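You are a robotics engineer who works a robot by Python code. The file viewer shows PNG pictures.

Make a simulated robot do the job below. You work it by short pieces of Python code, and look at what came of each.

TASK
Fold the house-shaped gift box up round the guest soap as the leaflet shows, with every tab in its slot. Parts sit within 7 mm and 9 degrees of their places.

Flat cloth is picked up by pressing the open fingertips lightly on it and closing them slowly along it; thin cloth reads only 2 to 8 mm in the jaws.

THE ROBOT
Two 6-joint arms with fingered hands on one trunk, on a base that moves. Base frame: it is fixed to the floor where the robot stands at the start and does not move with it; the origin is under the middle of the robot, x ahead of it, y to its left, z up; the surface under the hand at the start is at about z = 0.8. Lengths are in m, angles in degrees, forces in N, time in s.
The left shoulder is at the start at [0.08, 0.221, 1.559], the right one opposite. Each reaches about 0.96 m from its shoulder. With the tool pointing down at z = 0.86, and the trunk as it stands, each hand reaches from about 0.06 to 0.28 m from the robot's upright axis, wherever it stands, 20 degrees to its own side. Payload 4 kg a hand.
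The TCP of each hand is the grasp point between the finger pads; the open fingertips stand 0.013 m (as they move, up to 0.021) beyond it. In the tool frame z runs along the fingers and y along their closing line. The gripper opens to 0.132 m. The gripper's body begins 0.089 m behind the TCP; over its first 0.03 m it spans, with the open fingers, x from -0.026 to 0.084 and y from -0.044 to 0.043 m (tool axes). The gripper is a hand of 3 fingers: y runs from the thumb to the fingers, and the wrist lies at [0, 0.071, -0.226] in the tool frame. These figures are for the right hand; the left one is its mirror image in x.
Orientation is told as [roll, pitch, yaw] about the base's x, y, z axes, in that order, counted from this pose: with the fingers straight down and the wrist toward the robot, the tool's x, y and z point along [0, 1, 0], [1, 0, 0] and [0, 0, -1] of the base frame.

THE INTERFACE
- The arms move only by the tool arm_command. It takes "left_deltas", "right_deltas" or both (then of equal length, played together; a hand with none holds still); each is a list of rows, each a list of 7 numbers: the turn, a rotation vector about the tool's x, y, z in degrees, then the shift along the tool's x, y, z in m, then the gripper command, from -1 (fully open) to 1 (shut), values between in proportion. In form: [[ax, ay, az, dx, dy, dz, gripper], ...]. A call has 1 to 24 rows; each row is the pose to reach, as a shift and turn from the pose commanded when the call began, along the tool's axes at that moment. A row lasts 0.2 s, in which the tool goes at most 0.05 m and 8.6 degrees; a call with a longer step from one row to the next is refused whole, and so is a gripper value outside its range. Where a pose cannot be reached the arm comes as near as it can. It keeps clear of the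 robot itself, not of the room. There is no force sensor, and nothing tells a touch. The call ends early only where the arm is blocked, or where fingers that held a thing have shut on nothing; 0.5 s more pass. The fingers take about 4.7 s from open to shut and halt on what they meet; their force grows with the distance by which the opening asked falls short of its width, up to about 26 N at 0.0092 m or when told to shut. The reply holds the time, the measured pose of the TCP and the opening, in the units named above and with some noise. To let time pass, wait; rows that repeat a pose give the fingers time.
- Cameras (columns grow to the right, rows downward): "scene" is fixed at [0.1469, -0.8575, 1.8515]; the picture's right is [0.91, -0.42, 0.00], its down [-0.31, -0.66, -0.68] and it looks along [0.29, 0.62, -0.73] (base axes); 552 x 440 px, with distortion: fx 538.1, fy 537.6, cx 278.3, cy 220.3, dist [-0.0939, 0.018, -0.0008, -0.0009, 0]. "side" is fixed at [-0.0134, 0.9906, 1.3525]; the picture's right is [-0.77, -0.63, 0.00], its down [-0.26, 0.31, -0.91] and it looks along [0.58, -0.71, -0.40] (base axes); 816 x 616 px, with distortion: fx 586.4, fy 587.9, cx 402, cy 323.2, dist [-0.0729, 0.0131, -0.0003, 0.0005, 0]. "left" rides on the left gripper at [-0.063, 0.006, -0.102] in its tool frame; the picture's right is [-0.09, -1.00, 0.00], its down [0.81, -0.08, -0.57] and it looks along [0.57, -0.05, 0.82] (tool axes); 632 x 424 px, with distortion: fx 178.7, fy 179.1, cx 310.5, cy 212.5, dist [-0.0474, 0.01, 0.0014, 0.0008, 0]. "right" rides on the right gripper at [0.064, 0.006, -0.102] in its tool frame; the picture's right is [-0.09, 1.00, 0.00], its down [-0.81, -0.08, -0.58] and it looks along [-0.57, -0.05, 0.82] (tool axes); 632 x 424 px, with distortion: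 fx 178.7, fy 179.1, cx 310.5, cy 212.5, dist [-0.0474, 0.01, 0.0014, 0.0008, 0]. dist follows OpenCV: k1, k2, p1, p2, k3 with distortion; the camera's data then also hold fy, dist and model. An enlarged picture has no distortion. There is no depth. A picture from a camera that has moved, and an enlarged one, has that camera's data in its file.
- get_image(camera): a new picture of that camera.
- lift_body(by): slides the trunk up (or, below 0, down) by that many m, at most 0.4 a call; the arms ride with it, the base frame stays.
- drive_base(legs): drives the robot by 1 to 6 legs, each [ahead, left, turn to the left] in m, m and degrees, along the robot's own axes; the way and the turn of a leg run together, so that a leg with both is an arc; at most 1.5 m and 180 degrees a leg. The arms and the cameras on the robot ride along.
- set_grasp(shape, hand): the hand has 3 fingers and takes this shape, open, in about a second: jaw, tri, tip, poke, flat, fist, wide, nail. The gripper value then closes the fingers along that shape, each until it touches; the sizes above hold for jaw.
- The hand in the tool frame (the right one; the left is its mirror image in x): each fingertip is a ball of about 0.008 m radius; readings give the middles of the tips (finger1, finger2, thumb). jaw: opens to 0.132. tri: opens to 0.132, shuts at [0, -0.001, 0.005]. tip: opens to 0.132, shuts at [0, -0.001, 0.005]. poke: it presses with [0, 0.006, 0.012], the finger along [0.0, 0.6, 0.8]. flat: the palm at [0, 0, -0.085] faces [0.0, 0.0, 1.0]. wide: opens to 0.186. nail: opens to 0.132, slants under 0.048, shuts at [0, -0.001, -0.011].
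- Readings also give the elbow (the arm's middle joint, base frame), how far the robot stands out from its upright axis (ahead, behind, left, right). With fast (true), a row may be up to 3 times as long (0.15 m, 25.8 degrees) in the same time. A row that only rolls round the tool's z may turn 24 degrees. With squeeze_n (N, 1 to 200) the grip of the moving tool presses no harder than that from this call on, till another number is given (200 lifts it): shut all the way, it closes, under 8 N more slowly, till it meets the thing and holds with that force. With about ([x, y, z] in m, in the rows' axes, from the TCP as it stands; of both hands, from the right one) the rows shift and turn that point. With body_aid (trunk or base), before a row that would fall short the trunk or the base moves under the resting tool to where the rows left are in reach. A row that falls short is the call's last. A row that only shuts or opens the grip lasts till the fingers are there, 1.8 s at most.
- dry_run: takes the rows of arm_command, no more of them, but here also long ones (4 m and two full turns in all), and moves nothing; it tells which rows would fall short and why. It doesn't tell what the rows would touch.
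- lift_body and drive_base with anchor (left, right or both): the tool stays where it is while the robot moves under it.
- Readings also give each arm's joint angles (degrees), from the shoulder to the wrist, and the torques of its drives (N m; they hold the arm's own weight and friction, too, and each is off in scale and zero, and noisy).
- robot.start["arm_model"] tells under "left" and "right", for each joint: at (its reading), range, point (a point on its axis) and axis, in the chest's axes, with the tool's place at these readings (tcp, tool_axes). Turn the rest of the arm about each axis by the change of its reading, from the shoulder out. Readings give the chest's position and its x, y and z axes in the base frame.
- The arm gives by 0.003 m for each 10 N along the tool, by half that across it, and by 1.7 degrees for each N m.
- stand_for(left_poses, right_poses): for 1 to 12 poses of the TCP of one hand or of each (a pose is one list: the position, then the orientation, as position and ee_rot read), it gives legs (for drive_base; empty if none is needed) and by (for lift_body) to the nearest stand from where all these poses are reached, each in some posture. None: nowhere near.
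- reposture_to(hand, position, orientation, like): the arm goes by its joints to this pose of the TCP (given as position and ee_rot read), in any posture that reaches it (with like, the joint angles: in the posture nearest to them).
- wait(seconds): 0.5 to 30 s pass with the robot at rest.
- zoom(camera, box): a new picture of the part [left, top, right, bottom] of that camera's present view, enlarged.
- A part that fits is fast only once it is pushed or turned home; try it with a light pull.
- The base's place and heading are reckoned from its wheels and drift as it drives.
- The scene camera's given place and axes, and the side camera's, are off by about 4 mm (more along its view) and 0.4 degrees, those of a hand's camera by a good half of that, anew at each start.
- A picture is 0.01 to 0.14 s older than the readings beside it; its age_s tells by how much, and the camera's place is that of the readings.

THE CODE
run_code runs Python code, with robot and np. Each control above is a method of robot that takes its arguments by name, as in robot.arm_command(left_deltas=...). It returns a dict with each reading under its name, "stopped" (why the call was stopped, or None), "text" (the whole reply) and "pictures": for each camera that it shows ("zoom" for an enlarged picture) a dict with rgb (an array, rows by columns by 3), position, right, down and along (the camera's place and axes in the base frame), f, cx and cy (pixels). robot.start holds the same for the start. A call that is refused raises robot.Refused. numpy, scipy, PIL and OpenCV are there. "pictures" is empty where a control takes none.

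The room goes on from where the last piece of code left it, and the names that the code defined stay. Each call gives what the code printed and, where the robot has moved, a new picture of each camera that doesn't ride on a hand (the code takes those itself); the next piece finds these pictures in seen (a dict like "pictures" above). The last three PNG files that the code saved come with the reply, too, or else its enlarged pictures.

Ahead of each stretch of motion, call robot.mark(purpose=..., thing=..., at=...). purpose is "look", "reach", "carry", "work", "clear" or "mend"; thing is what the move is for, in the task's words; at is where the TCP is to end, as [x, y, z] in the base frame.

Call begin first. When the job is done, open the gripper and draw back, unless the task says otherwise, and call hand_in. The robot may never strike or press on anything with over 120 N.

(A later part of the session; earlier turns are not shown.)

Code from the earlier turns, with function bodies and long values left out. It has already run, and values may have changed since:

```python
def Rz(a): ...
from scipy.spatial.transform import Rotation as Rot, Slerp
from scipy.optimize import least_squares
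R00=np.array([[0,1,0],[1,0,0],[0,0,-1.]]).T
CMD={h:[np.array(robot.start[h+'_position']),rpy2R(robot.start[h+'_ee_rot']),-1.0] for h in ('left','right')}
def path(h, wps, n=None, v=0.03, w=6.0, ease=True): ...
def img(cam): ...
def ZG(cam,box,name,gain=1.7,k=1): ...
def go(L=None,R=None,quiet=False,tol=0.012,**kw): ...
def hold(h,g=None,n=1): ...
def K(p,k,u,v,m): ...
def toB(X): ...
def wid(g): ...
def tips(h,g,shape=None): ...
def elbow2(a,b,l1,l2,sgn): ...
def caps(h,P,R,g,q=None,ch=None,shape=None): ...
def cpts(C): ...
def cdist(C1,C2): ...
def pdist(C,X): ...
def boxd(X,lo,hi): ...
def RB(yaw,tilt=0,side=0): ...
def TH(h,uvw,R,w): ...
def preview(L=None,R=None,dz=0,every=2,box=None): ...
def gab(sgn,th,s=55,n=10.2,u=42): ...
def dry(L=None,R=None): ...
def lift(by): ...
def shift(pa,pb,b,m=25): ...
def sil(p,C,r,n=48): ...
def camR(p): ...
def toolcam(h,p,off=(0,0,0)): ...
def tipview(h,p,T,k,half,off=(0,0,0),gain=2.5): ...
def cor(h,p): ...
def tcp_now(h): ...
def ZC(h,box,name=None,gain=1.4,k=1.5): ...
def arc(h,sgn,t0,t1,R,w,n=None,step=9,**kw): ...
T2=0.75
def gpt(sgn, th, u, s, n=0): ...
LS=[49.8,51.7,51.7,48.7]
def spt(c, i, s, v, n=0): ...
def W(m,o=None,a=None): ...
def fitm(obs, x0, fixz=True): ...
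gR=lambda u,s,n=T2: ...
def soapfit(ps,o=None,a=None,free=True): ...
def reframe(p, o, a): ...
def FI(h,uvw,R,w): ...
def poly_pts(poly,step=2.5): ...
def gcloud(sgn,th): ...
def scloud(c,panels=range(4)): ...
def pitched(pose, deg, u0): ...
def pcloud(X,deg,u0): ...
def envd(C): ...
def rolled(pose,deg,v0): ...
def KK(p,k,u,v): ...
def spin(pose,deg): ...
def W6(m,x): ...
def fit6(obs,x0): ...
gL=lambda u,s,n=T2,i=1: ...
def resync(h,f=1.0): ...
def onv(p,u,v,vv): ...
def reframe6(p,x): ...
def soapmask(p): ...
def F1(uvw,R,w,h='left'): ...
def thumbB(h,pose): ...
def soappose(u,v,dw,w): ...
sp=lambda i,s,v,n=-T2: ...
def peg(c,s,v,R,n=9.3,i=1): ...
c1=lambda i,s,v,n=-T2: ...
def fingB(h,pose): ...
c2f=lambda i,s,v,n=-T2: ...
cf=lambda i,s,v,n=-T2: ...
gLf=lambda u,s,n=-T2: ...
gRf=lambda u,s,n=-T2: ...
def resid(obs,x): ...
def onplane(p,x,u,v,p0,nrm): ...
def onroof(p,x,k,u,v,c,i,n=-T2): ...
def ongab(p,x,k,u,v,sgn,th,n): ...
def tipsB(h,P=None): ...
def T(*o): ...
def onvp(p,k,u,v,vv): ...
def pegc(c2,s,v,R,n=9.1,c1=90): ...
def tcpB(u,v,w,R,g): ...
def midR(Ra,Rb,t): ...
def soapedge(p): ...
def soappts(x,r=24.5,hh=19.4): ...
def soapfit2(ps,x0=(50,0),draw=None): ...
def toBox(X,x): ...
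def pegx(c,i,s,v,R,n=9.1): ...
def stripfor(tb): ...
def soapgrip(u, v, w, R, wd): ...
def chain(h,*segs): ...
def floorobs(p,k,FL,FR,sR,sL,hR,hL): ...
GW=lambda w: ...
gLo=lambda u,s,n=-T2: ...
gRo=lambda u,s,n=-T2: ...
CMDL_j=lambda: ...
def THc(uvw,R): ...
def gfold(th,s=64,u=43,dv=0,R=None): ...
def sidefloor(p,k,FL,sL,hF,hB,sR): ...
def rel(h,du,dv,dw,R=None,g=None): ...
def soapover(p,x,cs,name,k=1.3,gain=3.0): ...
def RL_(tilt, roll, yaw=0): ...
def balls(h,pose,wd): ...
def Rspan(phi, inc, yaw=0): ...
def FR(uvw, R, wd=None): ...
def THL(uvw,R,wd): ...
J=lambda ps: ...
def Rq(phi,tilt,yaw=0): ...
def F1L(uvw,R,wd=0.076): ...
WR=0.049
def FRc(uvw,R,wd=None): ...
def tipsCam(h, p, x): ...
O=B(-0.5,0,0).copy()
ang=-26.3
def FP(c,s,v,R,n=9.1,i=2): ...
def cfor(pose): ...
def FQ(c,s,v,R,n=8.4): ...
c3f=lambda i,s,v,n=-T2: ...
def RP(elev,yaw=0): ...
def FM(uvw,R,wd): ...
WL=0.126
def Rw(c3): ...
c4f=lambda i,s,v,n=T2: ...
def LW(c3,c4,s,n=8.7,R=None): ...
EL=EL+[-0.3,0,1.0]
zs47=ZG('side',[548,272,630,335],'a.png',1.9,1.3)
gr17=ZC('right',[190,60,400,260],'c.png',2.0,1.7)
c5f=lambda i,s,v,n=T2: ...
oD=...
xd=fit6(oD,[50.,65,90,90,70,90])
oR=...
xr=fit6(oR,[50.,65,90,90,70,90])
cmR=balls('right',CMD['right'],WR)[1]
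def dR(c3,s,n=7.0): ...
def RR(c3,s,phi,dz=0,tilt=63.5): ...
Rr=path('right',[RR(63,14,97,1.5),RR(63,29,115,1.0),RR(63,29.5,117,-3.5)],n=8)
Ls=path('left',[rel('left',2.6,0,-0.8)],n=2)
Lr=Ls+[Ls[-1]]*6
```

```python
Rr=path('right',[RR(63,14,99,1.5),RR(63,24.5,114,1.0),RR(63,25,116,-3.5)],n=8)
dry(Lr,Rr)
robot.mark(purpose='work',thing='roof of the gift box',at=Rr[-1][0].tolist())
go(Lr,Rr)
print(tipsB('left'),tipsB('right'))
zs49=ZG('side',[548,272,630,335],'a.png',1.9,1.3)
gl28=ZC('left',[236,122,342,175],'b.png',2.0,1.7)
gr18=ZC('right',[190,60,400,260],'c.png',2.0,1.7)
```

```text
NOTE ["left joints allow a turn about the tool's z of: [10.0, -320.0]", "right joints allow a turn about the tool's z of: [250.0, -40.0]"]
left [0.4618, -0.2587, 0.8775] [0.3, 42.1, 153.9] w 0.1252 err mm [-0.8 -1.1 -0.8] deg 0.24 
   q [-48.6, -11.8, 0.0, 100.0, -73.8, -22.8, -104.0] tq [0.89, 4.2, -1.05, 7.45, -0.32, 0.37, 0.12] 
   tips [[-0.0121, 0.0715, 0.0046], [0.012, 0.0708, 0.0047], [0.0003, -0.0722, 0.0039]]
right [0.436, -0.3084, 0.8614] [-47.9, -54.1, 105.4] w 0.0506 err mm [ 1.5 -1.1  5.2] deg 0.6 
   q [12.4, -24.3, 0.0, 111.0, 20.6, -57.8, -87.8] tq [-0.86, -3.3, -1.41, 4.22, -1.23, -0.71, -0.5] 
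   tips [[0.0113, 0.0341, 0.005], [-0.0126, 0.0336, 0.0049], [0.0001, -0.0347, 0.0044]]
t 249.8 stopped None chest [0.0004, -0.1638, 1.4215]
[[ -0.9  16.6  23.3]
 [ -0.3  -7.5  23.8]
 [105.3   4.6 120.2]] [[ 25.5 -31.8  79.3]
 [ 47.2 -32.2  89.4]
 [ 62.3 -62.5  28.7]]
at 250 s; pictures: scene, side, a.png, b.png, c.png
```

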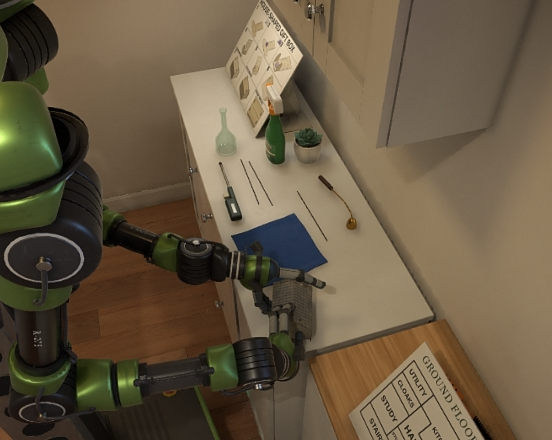

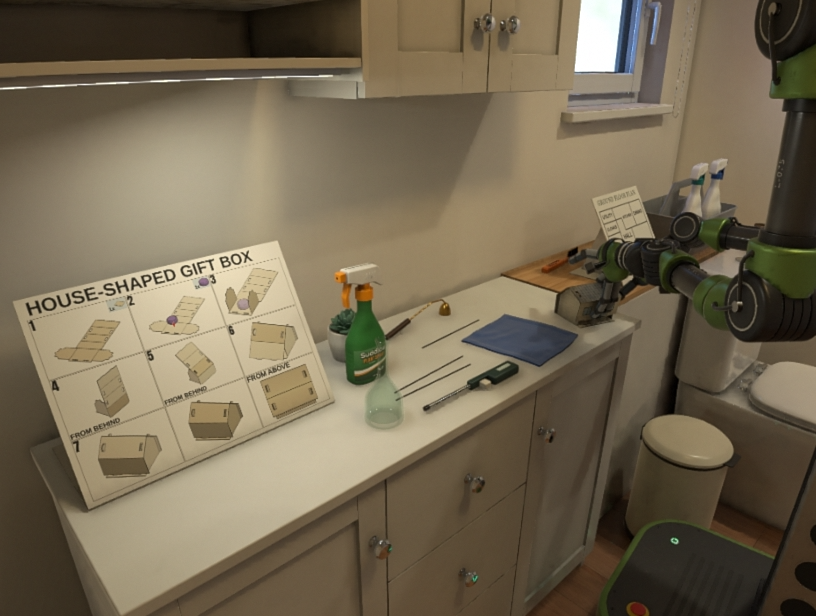

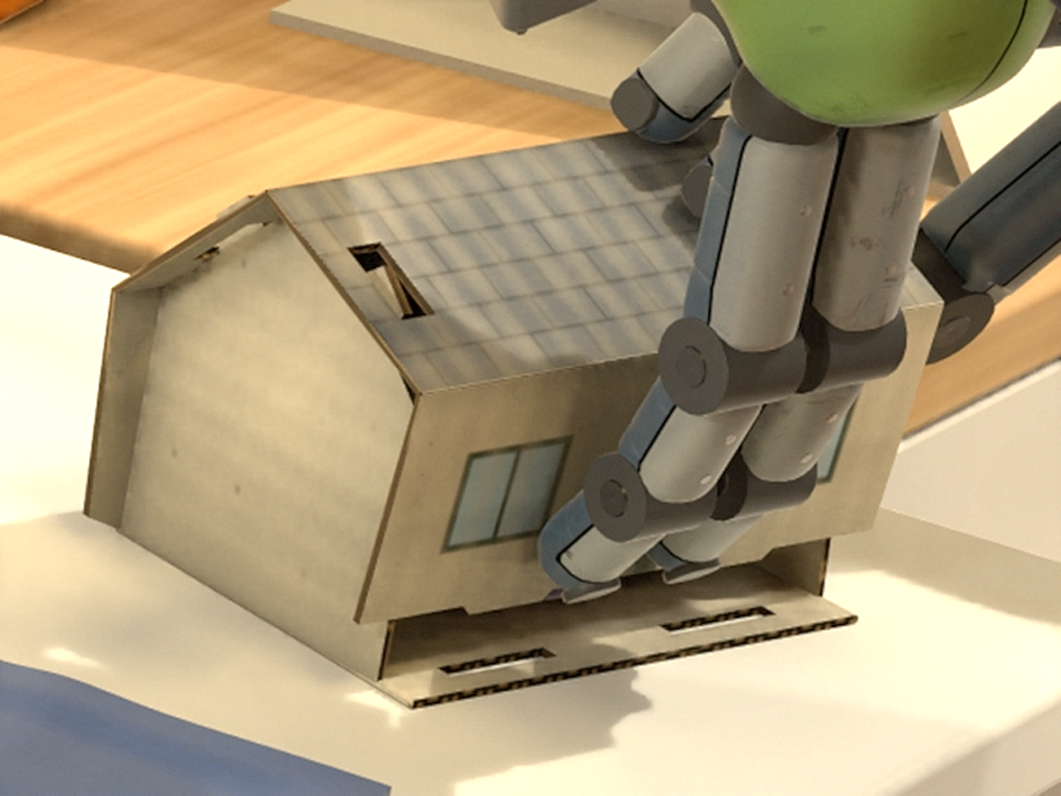

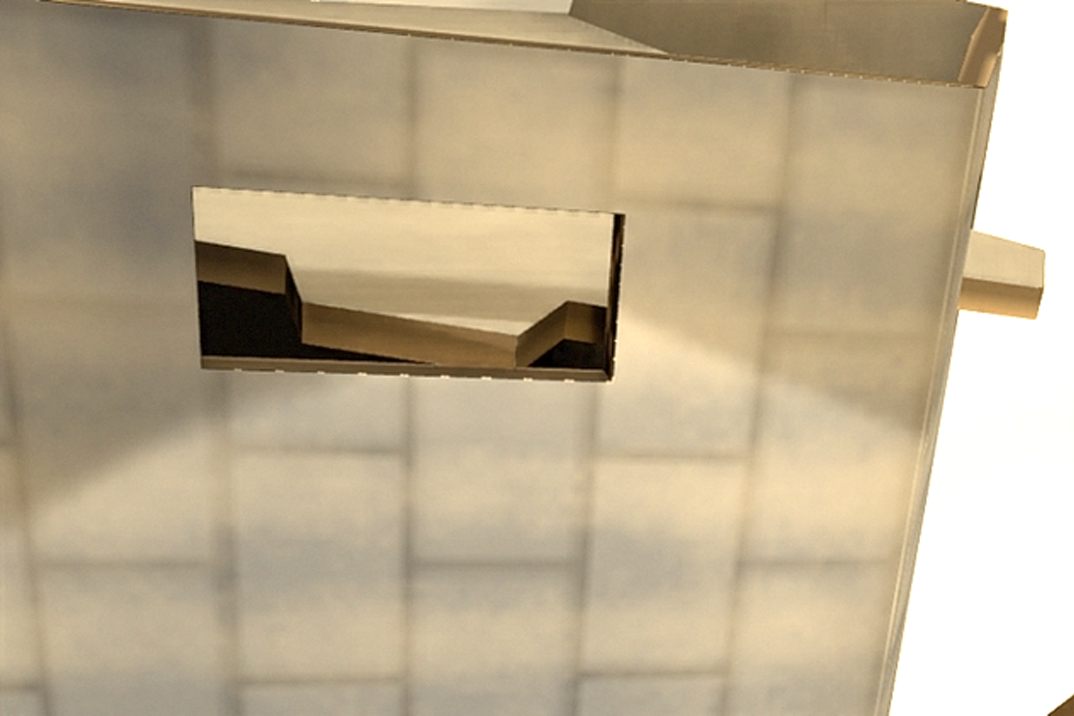

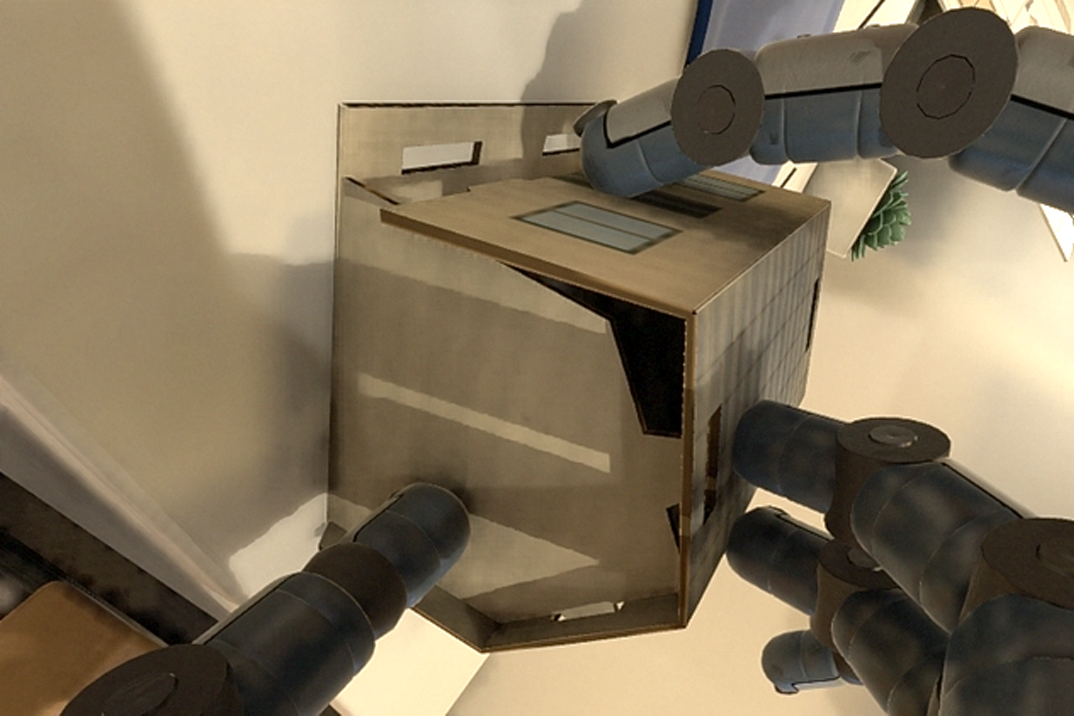

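```python
cm2=balls('right',CMD['right'],WR)[1];print(cm2)
kU=FR(cm2+[1.2,0,6.5],Rq(114,63.5));kV=FR(cm2+[4.0,0,9.3],Rq(112.5,63.5))
Rr=path('right',[kU,kV],n=4,ease=False)
Lr=path('left',[rel('left',-1.5,0,0.5),rel('left',-1.5,0,3.5)],n=4,ease=False)
robot.mark(purpose='mend',thing='left gable tab of the gift box',at=Rr[-1][0].tolist())
go(Lr,Rr)
print(tipsB('left'),tipsB('right'))
zs50=ZG('side',[548,272,630,335],'a.png',1.9,1.3)
gl29=ZC('left',[236,122,342,175],'b.png',2.0,1.7)
gr19=ZC('right',[190,60,400,260],'c.png',2.0,1.7)
```

```text
[ 23.5 -32.   72.3]
NOTE ["left joints allow a turn about the tool's z of: [10.0, -320.0]", "right joints allow a turn about the tool's z of: [240.0, -50.0]"]
left [0.4604, -0.2588, 0.8814] [0.5, 42.2, 153.9] w 0.1257 err mm [-0.8 -1.8 -0.4] deg 0.44 
   q [-48.8, -12.1, 0.0, 100.9, -72.8, -23.2, -105.2] tq [1.07, 3.1, -0.57, 6.07, -0.41, 0.34, 0.15] 
   tips [[-0.0121, 0.0715, 0.0046], [0.0117, 0.0696, 0.0067], [0.0003, -0.0722, 0.0039]]
right [0.4384, -0.3097, 0.8659] [-42.7, -56.0, 100.9] w 0.0483 err mm [ 1.5 -1.2  1.7] deg 0.3 
   q [12.8, -22.9, 0.0, 111.9, 19.9, -63.2, -85.8] tq [0.47, 0.97, -1.15, 8.82, 0.4, 0.38, 0.13] 
   tips [[0.0125, 0.032, 0.0051], [-0.0126, 0.032, 0.0047], [-0.0002, -0.0335, 0.0037]]
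t 251.8 stopped None chest [0.0014, -0.1635, 1.4213]
[[ -2.   15.9  27.1]
 [  0.8  -7.9  27. ]
 [104.    3.9 124.2]] [[ 29.2 -32.5  82.8]
 [ 52.3 -33.   92.5]
 [ 62.8 -63.   33.9]]
at 252 s; pictures: scene, side, a.png, b.png, c.png
```

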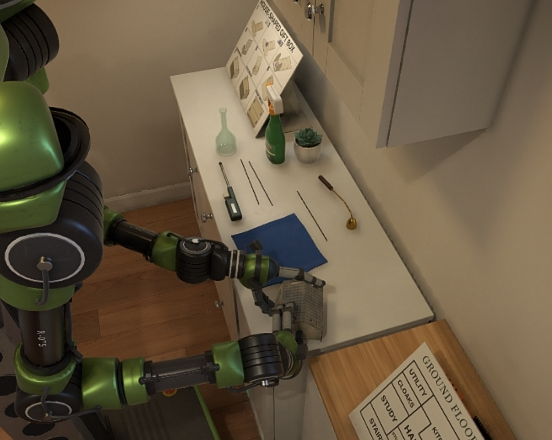

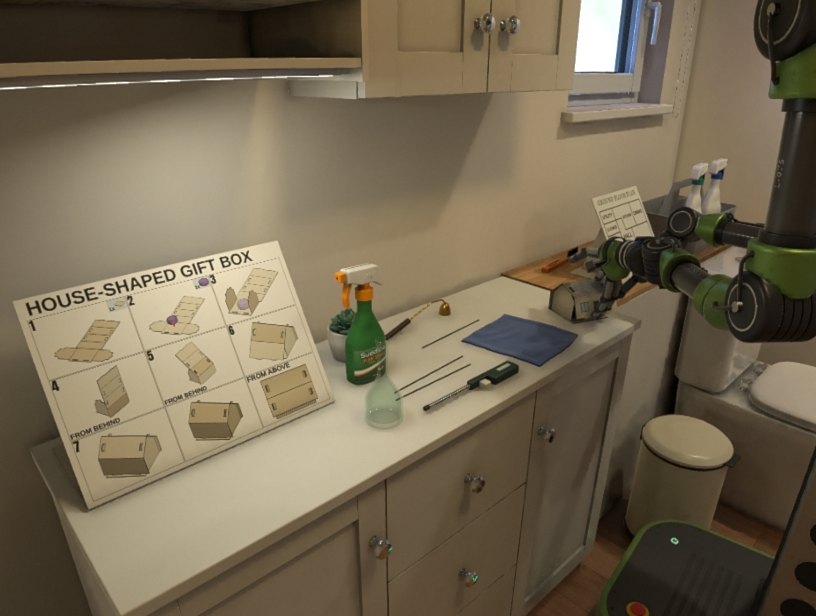

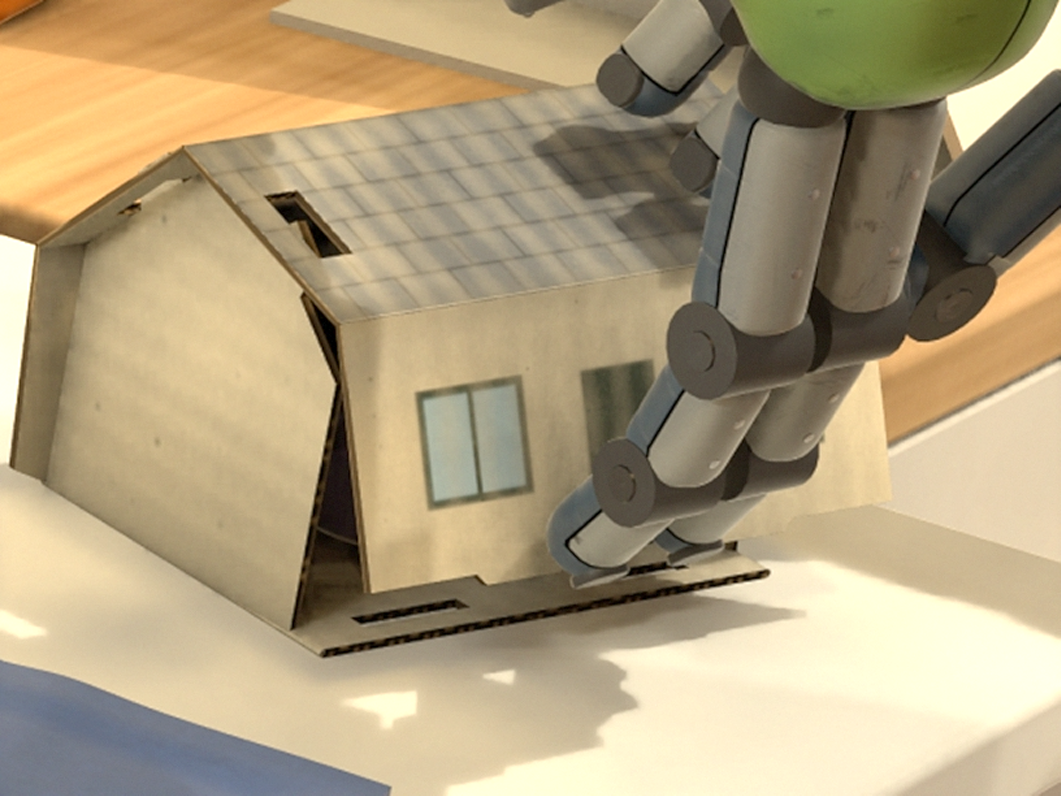

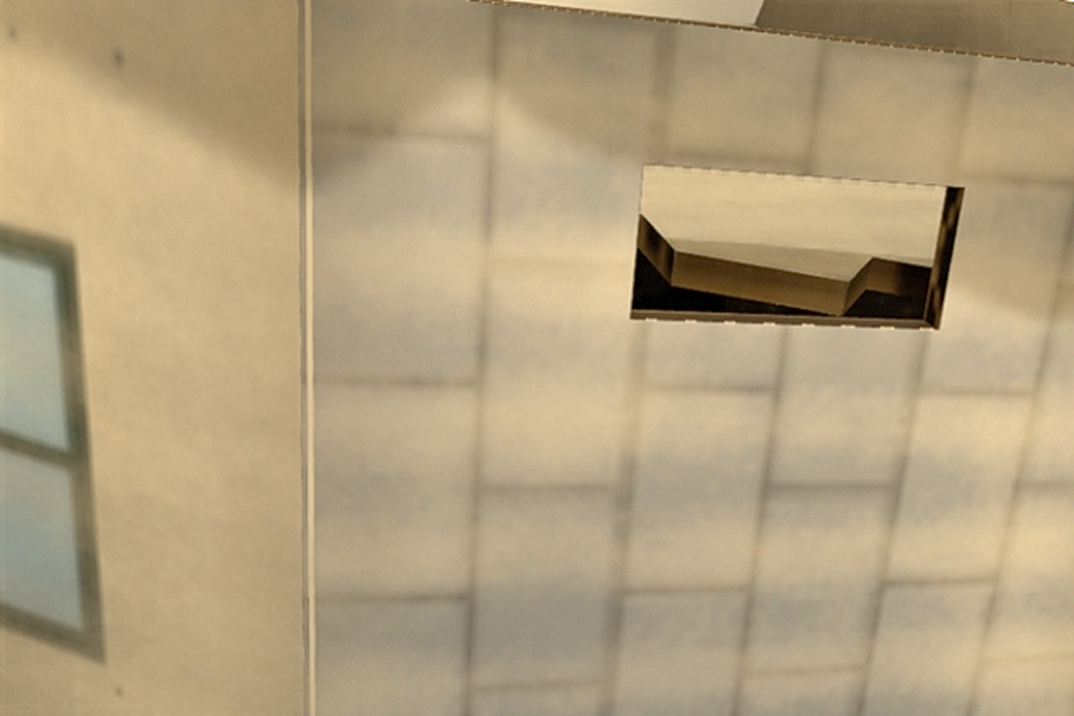

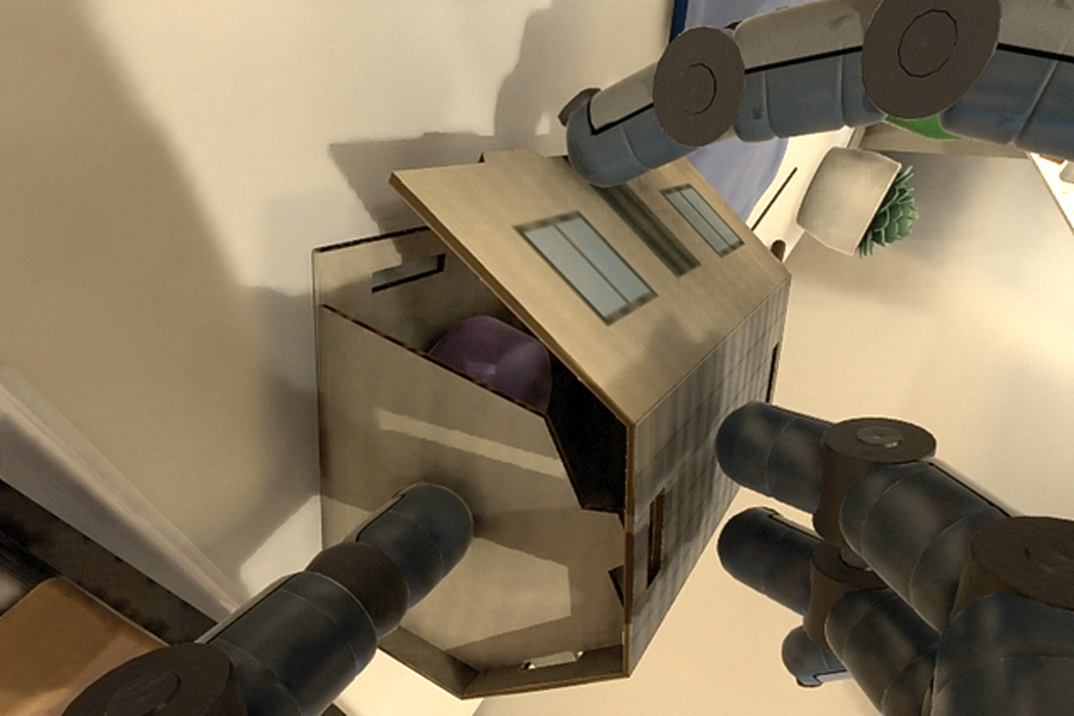

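```python
gL5=lambda u,s,n=T2:(lambda x:gpt(1,x[2],u,s,n));gR5=lambda u,s,n=T2:(lambda x:gpt(-1,x[3],u,s,n))
oD=sidefloor(zs50,1.3,(323,653),(410,612),(290,629),(45,483),(0,0))[:4]+[K(zs50,1.3,770,570,(0,-50,0)),K(zs50,1.3,36,246,c5f(1,0,57.6)),K(zs50,1.3,184,146,c5f(2,0,57.6)),K(zs50,1.3,341,323,c5f(3,0,57.6)),K(zs50,1.3,370,593,c5f(3,48.7,57.6)),K(zs50,1.3,891,498,c5f(3,48.7,-57.6)),K(zs50,1.3,308,224,c5f(2,26,47.7)),K(zs50,1.3,334,385,gL5(9.2,48.5)),K(zs50,1.3,301,297,gL5(23,60))]
xd=fit6(oD,[50.,60,90,90,55,90]);resid(oD,xd)
oR=[K(gr19,1.7,316,253,(0,-50,0)),K(gr19,1.7,320,305,(9.2,-50.7,0)),K(gr19,1.7,543,419,gR5(9.2,48.5)),K(gr19,1.7,579,507,gR5(23,60)),K(gr19,1.7,392,171,c5f(3,48.7,-57.6)),K(gr19,1.7,636,423,c5f(3,0,-57.6)),K(gr19,1.7,790,273,c5f(3,0,57.6)),K(gr19,1.7,630,677,c5f(2,0,-57.6)),K(gr19,1.7,461,698,c5f(1,0,-57.6)),K(gr19,1.7,408,273,(7.75,-25,0)),K(gr19,1.7,656,539,c5f(2,26,-47.7))]
xr=fit6(oR,[50.,60,90,90,55,90]);resid(oR,xr);print(tipsCam('right',gr19,xr))
soapover(gr19,xr,[(47.5,-3.5),(42,-3.5)],'a.png',k=1.7,gain=2.5)
gl30=ZC('left',[170,40,440,260],'b.png',1.7,1.7)
gl31=ZC('left',[285,115,385,182],'c.png',2.0,1.7)
```

```text
dO [16.7  4.6  9.6] roll,pitch,yaw [-0.2  0.4 -2.9] par [  49.    58.    94.6 1368.5   52.1   91.3] res 3.0
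[ 0.1 -3. ] [0.3 0.7] [-0.8  1.5] [-0.6  0.7] [ 0.1 -1.7] [ 0.6 -0.9] [-0.2 -0.2] [ 0.6 -1. ] [-0.5  0. ] [0.4 1.1] [-0.5  0.1] [1.3 0.3] [-0.8  2.3] 
dO [26.7 -4.8  0.6] roll,pitch,yaw [-0.3  0.4 -2.6] par [ 48.1  58.8 274.6  92.8  50.7  91.8] res 1.8
[1.8 0.7] [-1.8  0.3] [-0.4 -0.3] [ 0.1 -0. ] [-0.5 -0.2] [0.6 0.3] [0.1 0.4] [ 0.5 -0.5] [-0.1  0.1] [ 0.3 -0.8] [-0.6  0.1] 
[[  3.2 -28.6  82.1]
 [ 26.2 -28.   92. ]
 [ 38.5 -57.2  33.3]]
at 252 s; pictures: a.png, b.png, c.png
```

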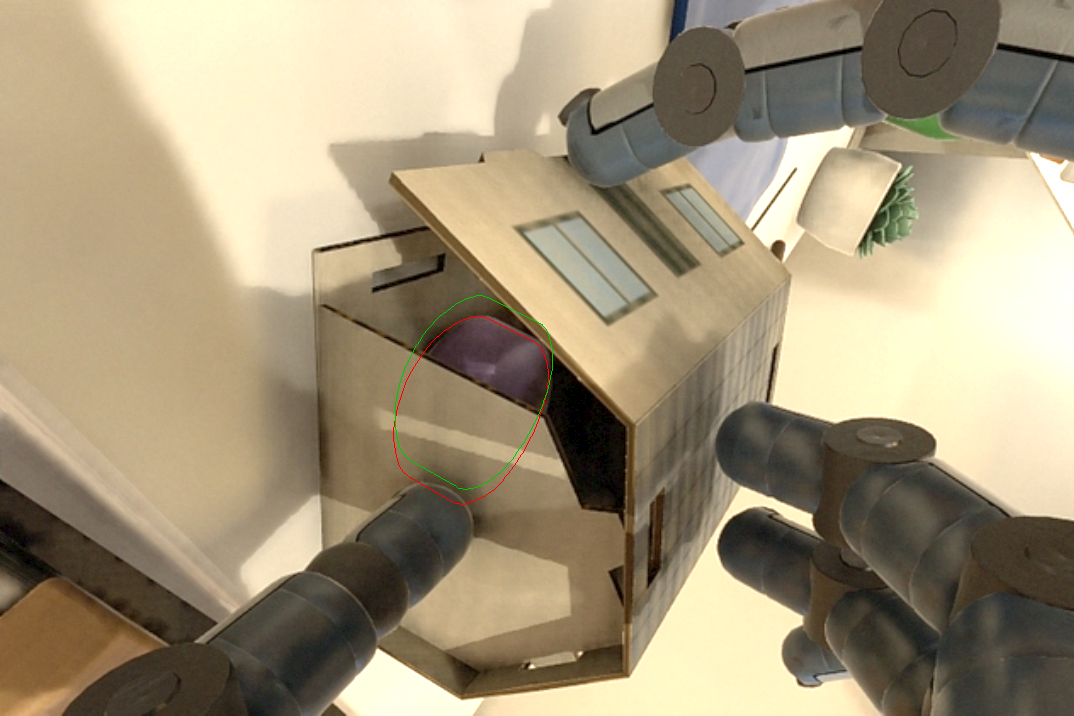

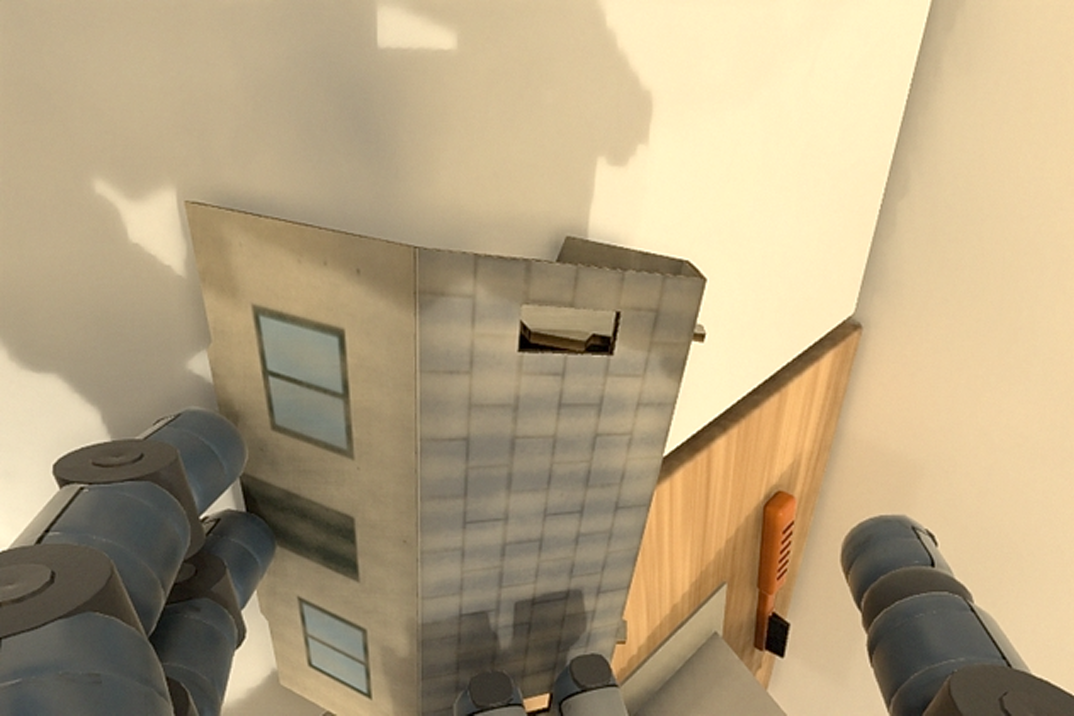

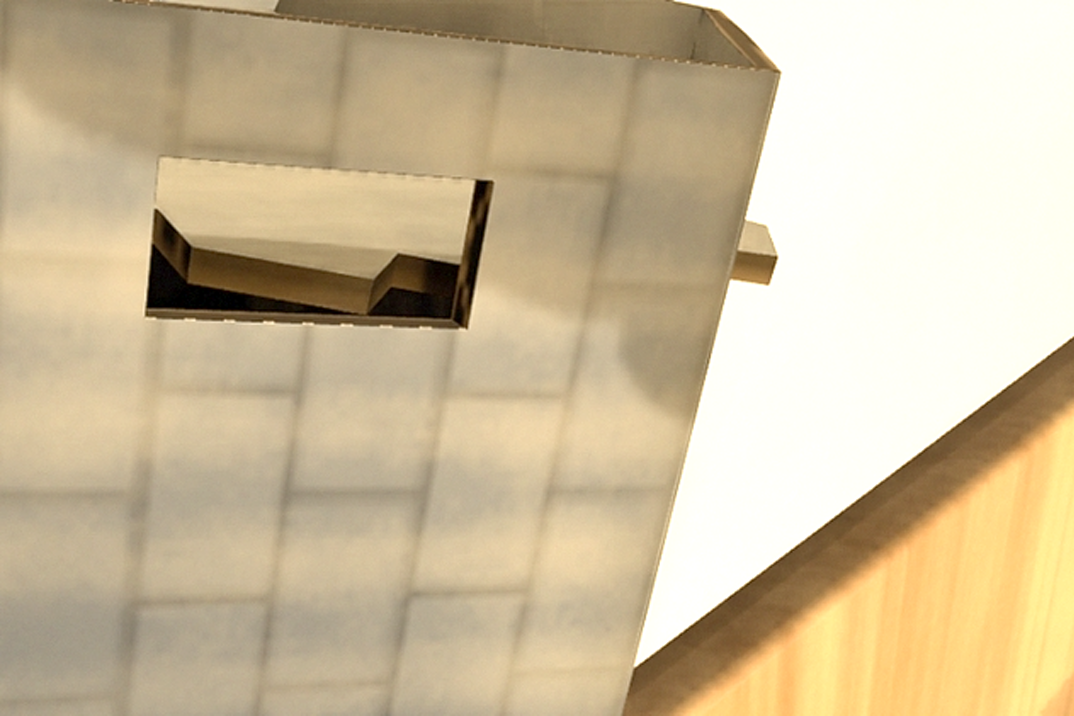

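```python
oL=[K(gl30,1.7,185,201,c5f(3,48.7,57.6)),K(gl30,1.7,416,248,c5f(3,0,57.6)),K(gl30,1.7,705,281,c5f(2,0,57.6)),K(gl30,1.7,569,330,c5f(2,26,47.7)),K(gl30,1.7,567,237,(87,57.6,1.5)),K(gl30,1.7,688,261,c5f(1,0,57.6)),K(gl30,1.7,280,684,c5f(3,48.7,-57.6)),K(gl31,1.7,776,258,gL5(67.3,73)),K(gl31,1.7,374,279,gL5(27.7,73)),K(gl31,1.7,191,248,gL5(20.3,67)),K(gl30,1.7,626,641,gR5(67.3,73,-T2))]
xl=fitm(oL,[49.,58,94,92,51,91])
xl6=np.r_[toB(xl[:3]/1000),0,0,xl[3]-ang]
tL=tipsCam('left',gl30,xl6);tR=tipsCam('right',gr19,xr)
O=np.r_[xl[:2]/1000,O[2]];ang=float(xl[3]);print(O,ang)
EL=tL-balls('left',CMD['left'],WL);ER=tR[[1,0,2]]-balls('right',CMD['right'],WR);print(tL,EL,ER)
```

```text
dO [27.8 -1.4  0.6] ang -29.3 par [49.2 56.7 94.3 91.7 52.6 91.3] res 3.4
[ 0.44   -0.2547  0.8028] -29.29709089132416
[[-29.1  17.3  27.1]
 [-25.1  -6.3  27. ]
 [ 77.3  10.9 124.2]] [[ 1.3 -0.5 -0.7]
 [ 4.  -0.1 -0.8]
 [ 2.  -0.4  0.3]] [[2.7 1.4 1.2]
 [1.9 2.  0.5]
 [2.3 1.7 0.9]]
at 252 s; pictures: none, as the robot has not moved
```

```python
ERm=np.array([2.0,1.8,0.7])
def vseat(c3,phi,n=8.6):
    f=lambda x:(spt([90.5,50,c3,0],2,x[1],0,n)-spt([90.5,50,c3,0],1,51.7-x[0],0,n))[[0,2]]-23.7*np.array([-np.sin(np.radians(phi)),np.cos(np.radians(phi))])
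    x=least_squares(f,[6,10.]).x;return x.round(1),spt([90.5,50,c3,0],2,x[1],-28,n)
for c3_,ph in ((60,90),(60,85),(66,90),(80,90),(80,100),(80,108)): print(c3_,ph,vseat(c3_,ph))
def RV(c3,phi,press,tilt=60): return FR(vseat(c3,phi)[1]-ERm-[0,0,press],Rq(phi,tilt))
ra=FR(np.array([18,-30,95.]),Rq(101,61));rb=RV(60,88,-6);rc=RV(60,88,4.0)
Rr=path('right',[ra,rb,rc],n=8)
CC=[91,49,58,52];BX=W(np.vstack([gcloud(-1,92.5),gcloud(1,94.5),scloud(CC)]))
print([pdist(caps('right',p_[0]+Rz(ang)@ERm/1000,p_[1],p_[2]),BX) for p_ in Rr])
ELm=np.array([1.5,-0.4,0])
def TL(uvw,R): return THL(np.array(uvw)-ELm,R,WL)
tabc=gpt(1,94.5,71,70);print(tabc)
nrm=np.array([0.643,0,0.766])
ta=TL(tabc+nrm*8+[0,-3,20],RP(66,0));tb_=TL(tabc+nrm*8+[0,-3,0],RP(70,0))
for k in (ta,tb_): print(balls('left',k,WL));preview(J([k]),[rc],box=W(scloud([90,50,60,33])))
```

```text
60 90 (array([ 4.6, 12.4]), array([ 32.0066, -28.    ,  85.6315]))
60 85 (array([ 6.8, 10.5]), array([ 33.7925, -28.    ,  86.2992]))
66 90 (array([ 6. , 10.9]), array([ 33.0653, -28.    ,  84.7587]))
80 90 (array([8.4, 8.1]), array([ 34.9345, -28.    ,  83.2179]))
80 100 (array([ 5. , 11.1]), array([ 32.6593, -28.    ,  81.2748]))
80 108 (array([ 2. , 13.1]), array([ 31.1407, -28.    ,  79.9778]))
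[(np.float64(0.2), 'thumb'), (np.float64(1.7), 'thumb'), (np.float64(3.0), 'thumb'), (np.float64(3.9), 'thumb'), (np.float64(4.1), 'thumb'), (np.float64(4.2), 'thumb'), (np.float64(3.1), 'fing'), (np.float64(-4.0), 'fing')]
[71.     44.5079 69.0342]
[[-55.1  53.9  36.3]
 [-55.1  29.9  36.3]
 [ 74.6  41.9  95.2]]
0 L[ 106.  -15.  -35. -163.] e0 R[105.  20. -91. -74.] e0 LR(58, thumb, fing) L((29.3), fing, counter) R((17.1), thumb, counter) sign110 boxL((18.3), fing) boxR((-5.1), fing)
[[-58.9  53.9  25.5]
 [-58.9  29.9  25.5]
 [ 74.6  41.9  75.2]]
0 L[ 104.  -13.  -38. -165.] e0 R[105.  20. -91. -74.] e0 LR(55, thumb, fing) L((18.5), fing, counter) R((17.1), thumb, counter) sign110 boxL((3.2), thumb) boxR((-5.1), fing)
at 252 s; pictures: none, as the robot has not moved
```

```python
for el,yw,ro in ((66,0,-90),(66,10,-90),(66,-10,-90),(68,0,-80),(68,8,-75),(70,14,-70),(70,0,-100)):
    R_=Rz(yw)@RL_(90-el,ro);k=TL(tabc+nrm*8+[0,-3,0],R_);print(el,yw,ro,balls('left',k,WL)[:2].tolist());preview(J([k]),[rc],box=W(scloud([90,50,60,33])))
for el,side in ((68,10),(68,20),(68,-10)):
    R_=Rz(ang)@Rot.from_euler('x',-side,degrees=True).as_matrix()@Rz(-ang)@RP(el);k=TL(tabc+nrm*8+[0,-3,0],R_);print(el,side,balls('left',k,WL)[:2].tolist());preview(J([k]),[rc],box=W(scloud([90,50,60,33])))
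```

```text
66 0 -90 [[-55.1, 53.9, 16.3], [-55.1, 29.9, 16.3]]
0 L[ 103.  -17.  -31. -161.] e0 R[105.  20. -91. -74.] e0 LR(55, thumb, fing) L((9.3), fing, counter) R((17.1), thumb, counter) sign110 boxL((3.2), thumb) boxR((-5.1), fing)
66 10 -90 [[-55.2, 31.2, 16.3], [-51.1, 7.6, 16.3]]
0 L[ 101.  -38.  -39. -136.] e0 R[105.  20. -91. -74.] e0 LR(53, thumb, fing) L((9.3), fing, counter) R((17.1), thumb, counter) sign110 boxL((3.2), thumb) boxR((-5.1), fing)
66 -10 -90 [[-51.1, 76.3, 16.3], [-55.2, 52.6, 16.3]]
0 L[ 103.   -9.  -29. -172.] e20 R[105.  20. -91. -74.] e0 LR(57, thumb, fing) L((9.3), fing, counter) R((17.1), thumb, counter) sign110 boxL((3.2), thumb) boxR((-5.1), fing)
68 0 -80 [[-57.0, 29.0, 20.9], [-53.2, 5.3, 22.4]]
0 L[ 103.  -29.  -39. -142.] e0 R[105.  20. -91. -74.] e0 LR(55, thumb, fing) L((13.9), fing, counter) R((17.1), thumb, counter) sign110 boxL((3.2), thumb) boxR((-5.1), fing)
68 8 -75 [[-50.7, -1.2, 21.5], [-41.8, -23.4, 23.8]]
0 L[ 100.  -45.  -50. -120.] e0 R[105.  20. -91. -74.] e0 LR(52, thumb, fing) L((14.5), fing, counter) R((17.1), thumb, counter) sign110 boxL((3.0), fing) boxR((-5.1), fing)
70 14 -70 [[-41.8, -25.7, 27.0], [-28.9, -45.7, 29.8]]
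0 L[  96.  -50.  -62. -110.] e0 R[105.  20. -91. -74.] e0 LR(42, fingp, fingm) L((20.0), fing, counter) R((17.1), thumb, counter) sign110 boxL((-7.2), fing) boxR((-5.1), fing)
70 0 -100 [[-54.9, 78.5, 26.9], [-58.8, 54.8, 25.5]]
0 L[ 104.  -12.  -36. -172.] e18 R[105.  20. -91. -74.] e0 LR(56, thumb, fing) L((18.5), fing, counter) R((17.1), thumb, counter) sign110 boxL((3.2), thumb) boxR((-5.1), fing)
68 10 [[-57.1, 44.3, 19.6], [-57.1, 20.7, 23.8]]
0 L[ 104.    1.  -32. -170.] e0 R[105.  20. -91. -74.] e0 LR(57, thumb, fing) L((12.6), fing, counter) R((17.1), thumb, counter) sign110 boxL((3.2), thumb) boxR((-5.1), fing)
68 20 [[-57.1, 34.6, 20.0], [-57.1, 12.1, 28.2]]
0 L[ 103.   12.  -31. -172.] e6 R[105.  20. -91. -74.] e0 LR(57, thumb, fing) L((13.0), fing, counter) R((17.1), thumb, counter) sign110 boxL((3.2), thumb) boxR((-5.1), fing)
68 -10 [[-57.1, 63.2, 23.8], [-57.1, 39.5, 19.6]]
0 L[ 102.  -29.  -38. -158.] e0 R[105.  20. -91. -74.] e0 LR(52, thumb, fing) L((12.6), fing, counter) R((17.1), thumb, counter) sign110 boxL((3.2), thumb) boxR((-5.1), fing)
at 252 s; pictures: none, as the robot has not moved
```

```python
ps=ZG('side',[540,265,630,335],'s.png',1.9,1.3)
pl=ZC('left',[170,40,440,260],'l.png')
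pr=ZC('right',[190,60,400,260],'r.png')
print(tipsB('left'),tipsB('right'))
print(LS,T2)
for n in ['ra','rb','rc']:
    p=globals()[n]; print(n,balls('right',p,WR))
```

```text
[[-30.6  15.7  27.1]
 [-26.6  -8.   27. ]
 [ 75.8   9.2 124.2]] [[  3.  -31.   82.8]
 [ 26.2 -30.3  92.5]
 [ 38.2 -59.7  33.9]]
[49.8, 51.7, 51.7, 48.7] 0.75
ra [[ 41.6 -30.   99.6]
 [ 18.  -30.   95. ]
 [ 40.6 -62.6  41.5]]
rb [[ 54.7 -29.8  90.4]
 [ 30.7 -29.8  91.2]
 [ 40.7 -63.4  34.6]]
rc [[ 54.7 -29.8  80.4]
 [ 30.7 -29.8  81.2]
 [ 40.7 -63.4  24.6]]
at 252 s; pictures: s.png, l.png, r.png
```

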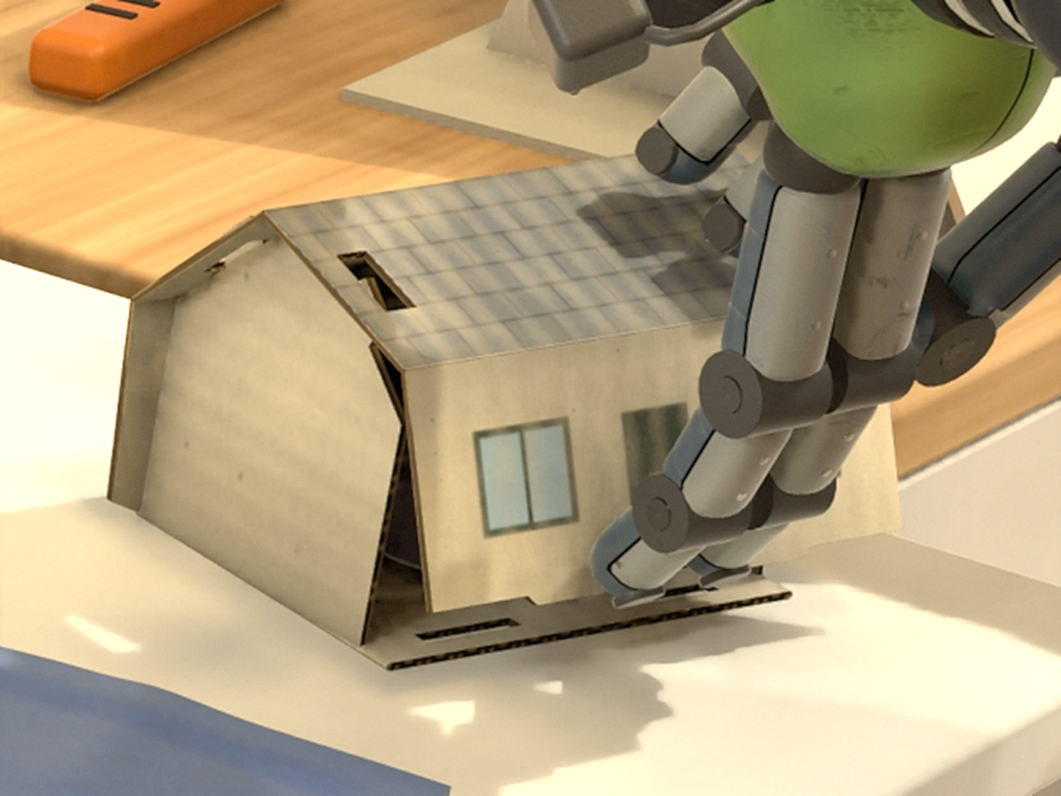

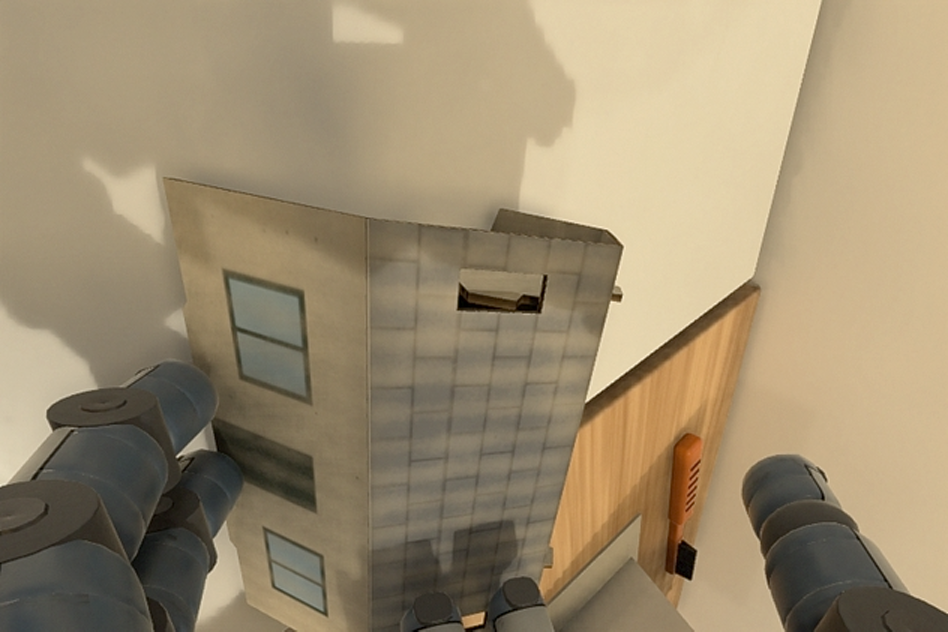

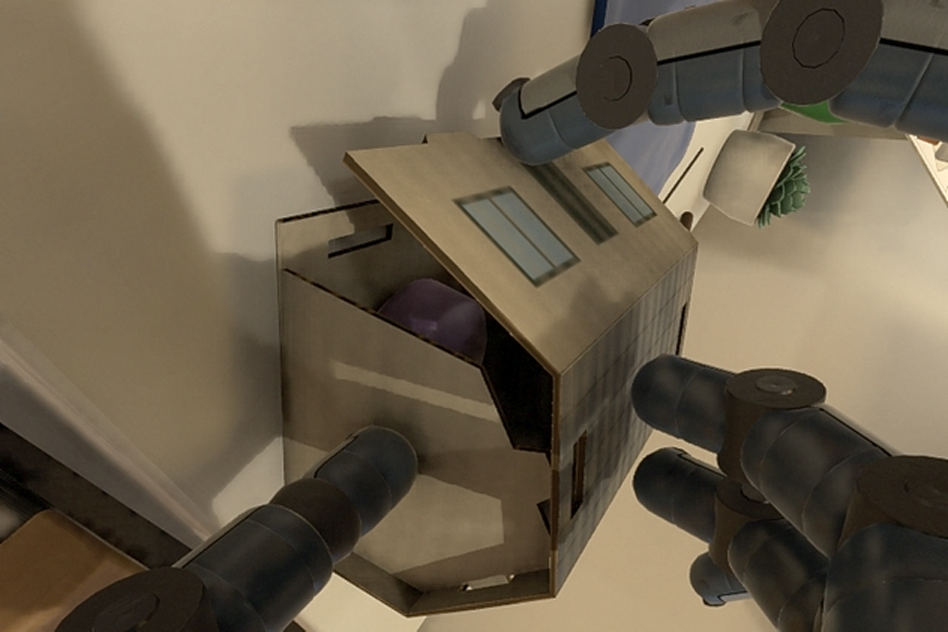

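```python
Rt=RL_(22,-80)
print(tabc,nrm,WL,WR)
hov=TL(tabc+nrm*8+[0,-7,9],Rt)
Rr=path('right',[ra,rb,rc],n=8)
mid=TL([73,22,108],RL_(34,-86))
Lr=hold('left',n=7)+path('left',[mid,hov],n=10)
Rr=Rr+[Rr[-1]]*(len(Lr)-len(Rr))
cl=np.r_[scloud([91.3,49,58,52]),gcloud(1,94.5),gcloud(-1,92.5)]
preview(J(Lr),Rr,box=W(cl),every=1)
for p in Lr[6:]: print(balls('left',p,WL).tolist())
dry(Lr,Rr)
```

```text
[71.     44.5079 69.0342] [0.643 0.    0.766] 0.126 0.049
Traceback (most recent call last):
  File "code171", line 6, in <module>
    mid=TL([73,22,108],RL_(34,-86))
                       ~~~^^^^^^^^
  File "code133", line 3, in RL_
    return Rz(yaw)@RB(-90,0,tilt)@Rot.from_euler('z',-roll,degrees=True).as_matrix()
                   ~~^^^^^^^^^^^^
  File "code29", line 56, in RB
    def RB(yaw,tilt=0,side=0): return Rt(yaw+ang,tilt,side)
                                      ~~^^^^^^^^^^^^^^^^^^^
TypeError: 'numpy.ndarray' object is not callable
at 252 s; pictures: none, as the robot has not moved
```

```python
import linecache
def Rt(yaw,tilt=0,side=0):
    return Rz(yaw)@R00@Rot.from_euler('x',-tilt,degrees=True).as_matrix()@Rot.from_euler('y',side,degrees=True).as_matrix()
RTAB=RL_(22,-80)
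hov_=TL(tabc+nrm*8+[0,-7,9],RTAB)
Rr=path('right',[ra,rb,rc],n=8)
mid_=TL([73,22,108],RL_(34,-86))
Lr=hold('left',n=7)+path('left',[mid_,hov_],n=10)
Rr=Rr+[Rr[-1]]*(len(Lr)-len(Rr))
cl_=np.r_[scloud([91.3,49,58,52]),gcloud(1,94.5),gcloud(-1,92.5)]
preview(J(Lr),Rr,box=W(cl_),every=1)
for p in Lr[6:]: print(balls('left',p,WL).tolist())
dry(Lr,Rr)
```

```text
0 L[ 101.  -71.  -23. -107.] e0 R[112.  19. -65. -84.] e0 LR(41, fingm, fing) L((20.8), fing, counter) R((26.7), thumb, counter) sign132 boxL((3.3), fing) boxR((2.0), thumb)
1 L[ 101.  -71.  -23. -107.] e0 R[113.  18. -70. -81.] e0 LR(44, thumb, fing) L((20.8), fing, counter) R((30.8), thumb, counter) sign131 boxL((3.3), fing) boxR((3.5), thumb)
2 L[ 101.  -71.  -23. -107.] e0 R[113.  18. -75. -78.] e0 LR(40, thumb, fing) L((20.8), fing, counter) R((33.5), thumb, counter) sign130 boxL((3.3), fing) boxR((4.9), thumb)
3 L[ 101.  -71.  -23. -107.] e0 R[113.  17. -80. -76.] e0 LR(38, thumb, fing) L((20.8), fing, counter) R((33.9), thumb, counter) sign127 boxL((3.3), fing) boxR((5.6), thumb)
4 L[ 101.  -71.  -23. -107.] e0 R[111.  18. -85. -75.] e0 LR(38, thumb, fing) L((20.8), fing, counter) R((32.6), thumb, counter) sign122 boxL((3.3), fing) boxR((5.8), thumb)
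5 L[ 101.  -71.  -23. -107.] e0 R[109.  19. -90. -74.] e0 LR(38, thumb, fing) L((20.8), fing, counter) R((30.1), thumb, counter) sign117 boxL((3.3), fing) boxR((5.3), fing)
6 L[ 101.  -71.  -23. -107.] e0 R[107.  20. -92. -74.] e0 LR(41, thumb, fing) L((20.8), fing, counter) R((25.0), thumb, counter) sign112 boxL((3.3), fing) boxR((1.8), fing)
7 L[ 102.  -69.  -23. -109.] e0 R[105.  20. -91. -74.] e0 LR(45, thumb, fing) L((20.6), fing, counter) R((17.1), thumb, counter) sign110 boxL((4.8), fing) boxR((-4.4), fing)
8 L[ 102.  -62.  -23. -115.] e0 R[105.  20. -91. -74.] e0 LR(45, thumb, fing) L((20.3), fing, counter) R((17.1), thumb, counter) sign110 boxL((9.2), fing) boxR((-4.4), fing)
9 L[ 103.  -53.  -24. -124.] e0 R[105.  20. -91. -74.] e0 LR(44, thumb, fing) L((20.1), fing, counter) R((17.1), thumb, counter) sign110 boxL((14.2), fing) boxR((-4.4), fing)
10 L[ 104.  -45.  -26. -131.] e0 R[105.  20. -91. -74.] e0 LR(44, thumb, fing) L((20.2), fing, counter) R((17.1), thumb, counter) sign110 boxL((18.3), fing) boxR((-4.4), fing)
11 L[ 104.  -40.  -29. -134.] e0 R[105.  20. -91. -74.] e0 LR(45, thumb, fing) L((20.4), fing, counter) R((17.1), thumb, counter) sign110 boxL((20.9), fing) boxR((-4.4), fing)
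12 L[ 105.  -37.  -32. -137.] e0 R[105.  20. -91. -74.] e0 LR(47, thumb, fing) L((20.7), fing, counter) R((17.1), thumb, counter) sign110 boxL((20.3), thumb) boxR((-4.4), fing)
13 L[ 105.  -34.  -35. -139.] e0 R[105.  20. -91. -74.] e0 LR(49, thumb, fing) L((21.3), fing, counter) R((17.1), thumb, counter) sign110 boxL((16.2), thumb) boxR((-4.4), fing)
14 L[ 104.  -31.  -38. -141.] e0 R[105.  20. -91. -74.] e0 LR(50, thumb, fing) L((22.0), fing, counter) R((17.1), thumb, counter) sign110 boxL((11.0), thumb) boxR((-4.4), fing)
15 L[ 104.  -30.  -40. -142.] e0 R[105.  20. -91. -74.] e0 LR(52, thumb, fing) L((22.6), fing, counter) R((17.1), thumb, counter) sign110 boxL((7.5), thumb) boxR((-4.4), fing)
16 L[ 104.  -29.  -41. -142.] e0 R[105.  20. -91. -74.] e0 LR(52, thumb, fing) L((22.9), fing, counter) R((17.1), thumb, counter) sign110 boxL((6.5), thumb) boxR((-4.4), fing)
[[-30.4, 17.8, 27.8], [-29.1, -6.2, 27.8], [75.3, 11.3, 123.9]]
[[-32.0, 18.4, 27.6], [-30.7, -5.5, 27.7], [74.8, 12.4, 122.6]]
[[-36.6, 20.3, 27.3], [-35.3, -3.6, 27.7], [73.3, 15.4, 118.7]]
[[-42.1, 22.6, 27.1], [-40.8, -1.4, 27.8], [71.9, 19.1, 113.5]]
[[-46.2, 24.3, 27.2], [-44.9, 0.4, 28.1], [71.5, 22.2, 108.4]]
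[[-49.4, 25.0, 27.4], [-47.5, 1.1, 28.5], [71.7, 25.7, 103.5]]
[[-52.2, 25.4, 27.7], [-49.8, 1.6, 29.0], [72.0, 29.2, 98.6]]
[[-54.5, 25.6, 28.3], [-51.7, 1.8, 29.6], [72.4, 32.5, 93.7]]
[[-56.2, 25.5, 29.0], [-52.8, 1.8, 30.4], [73.3, 35.4, 88.9]]
[[-56.9, 25.2, 29.6], [-53.2, 1.5, 31.2], [74.2, 37.3, 85.3]]
[[-57.0, 25.0, 29.9], [-53.2, 1.3, 31.4], [74.6, 37.9, 84.2]]
at 252 s; pictures: scene, side
```

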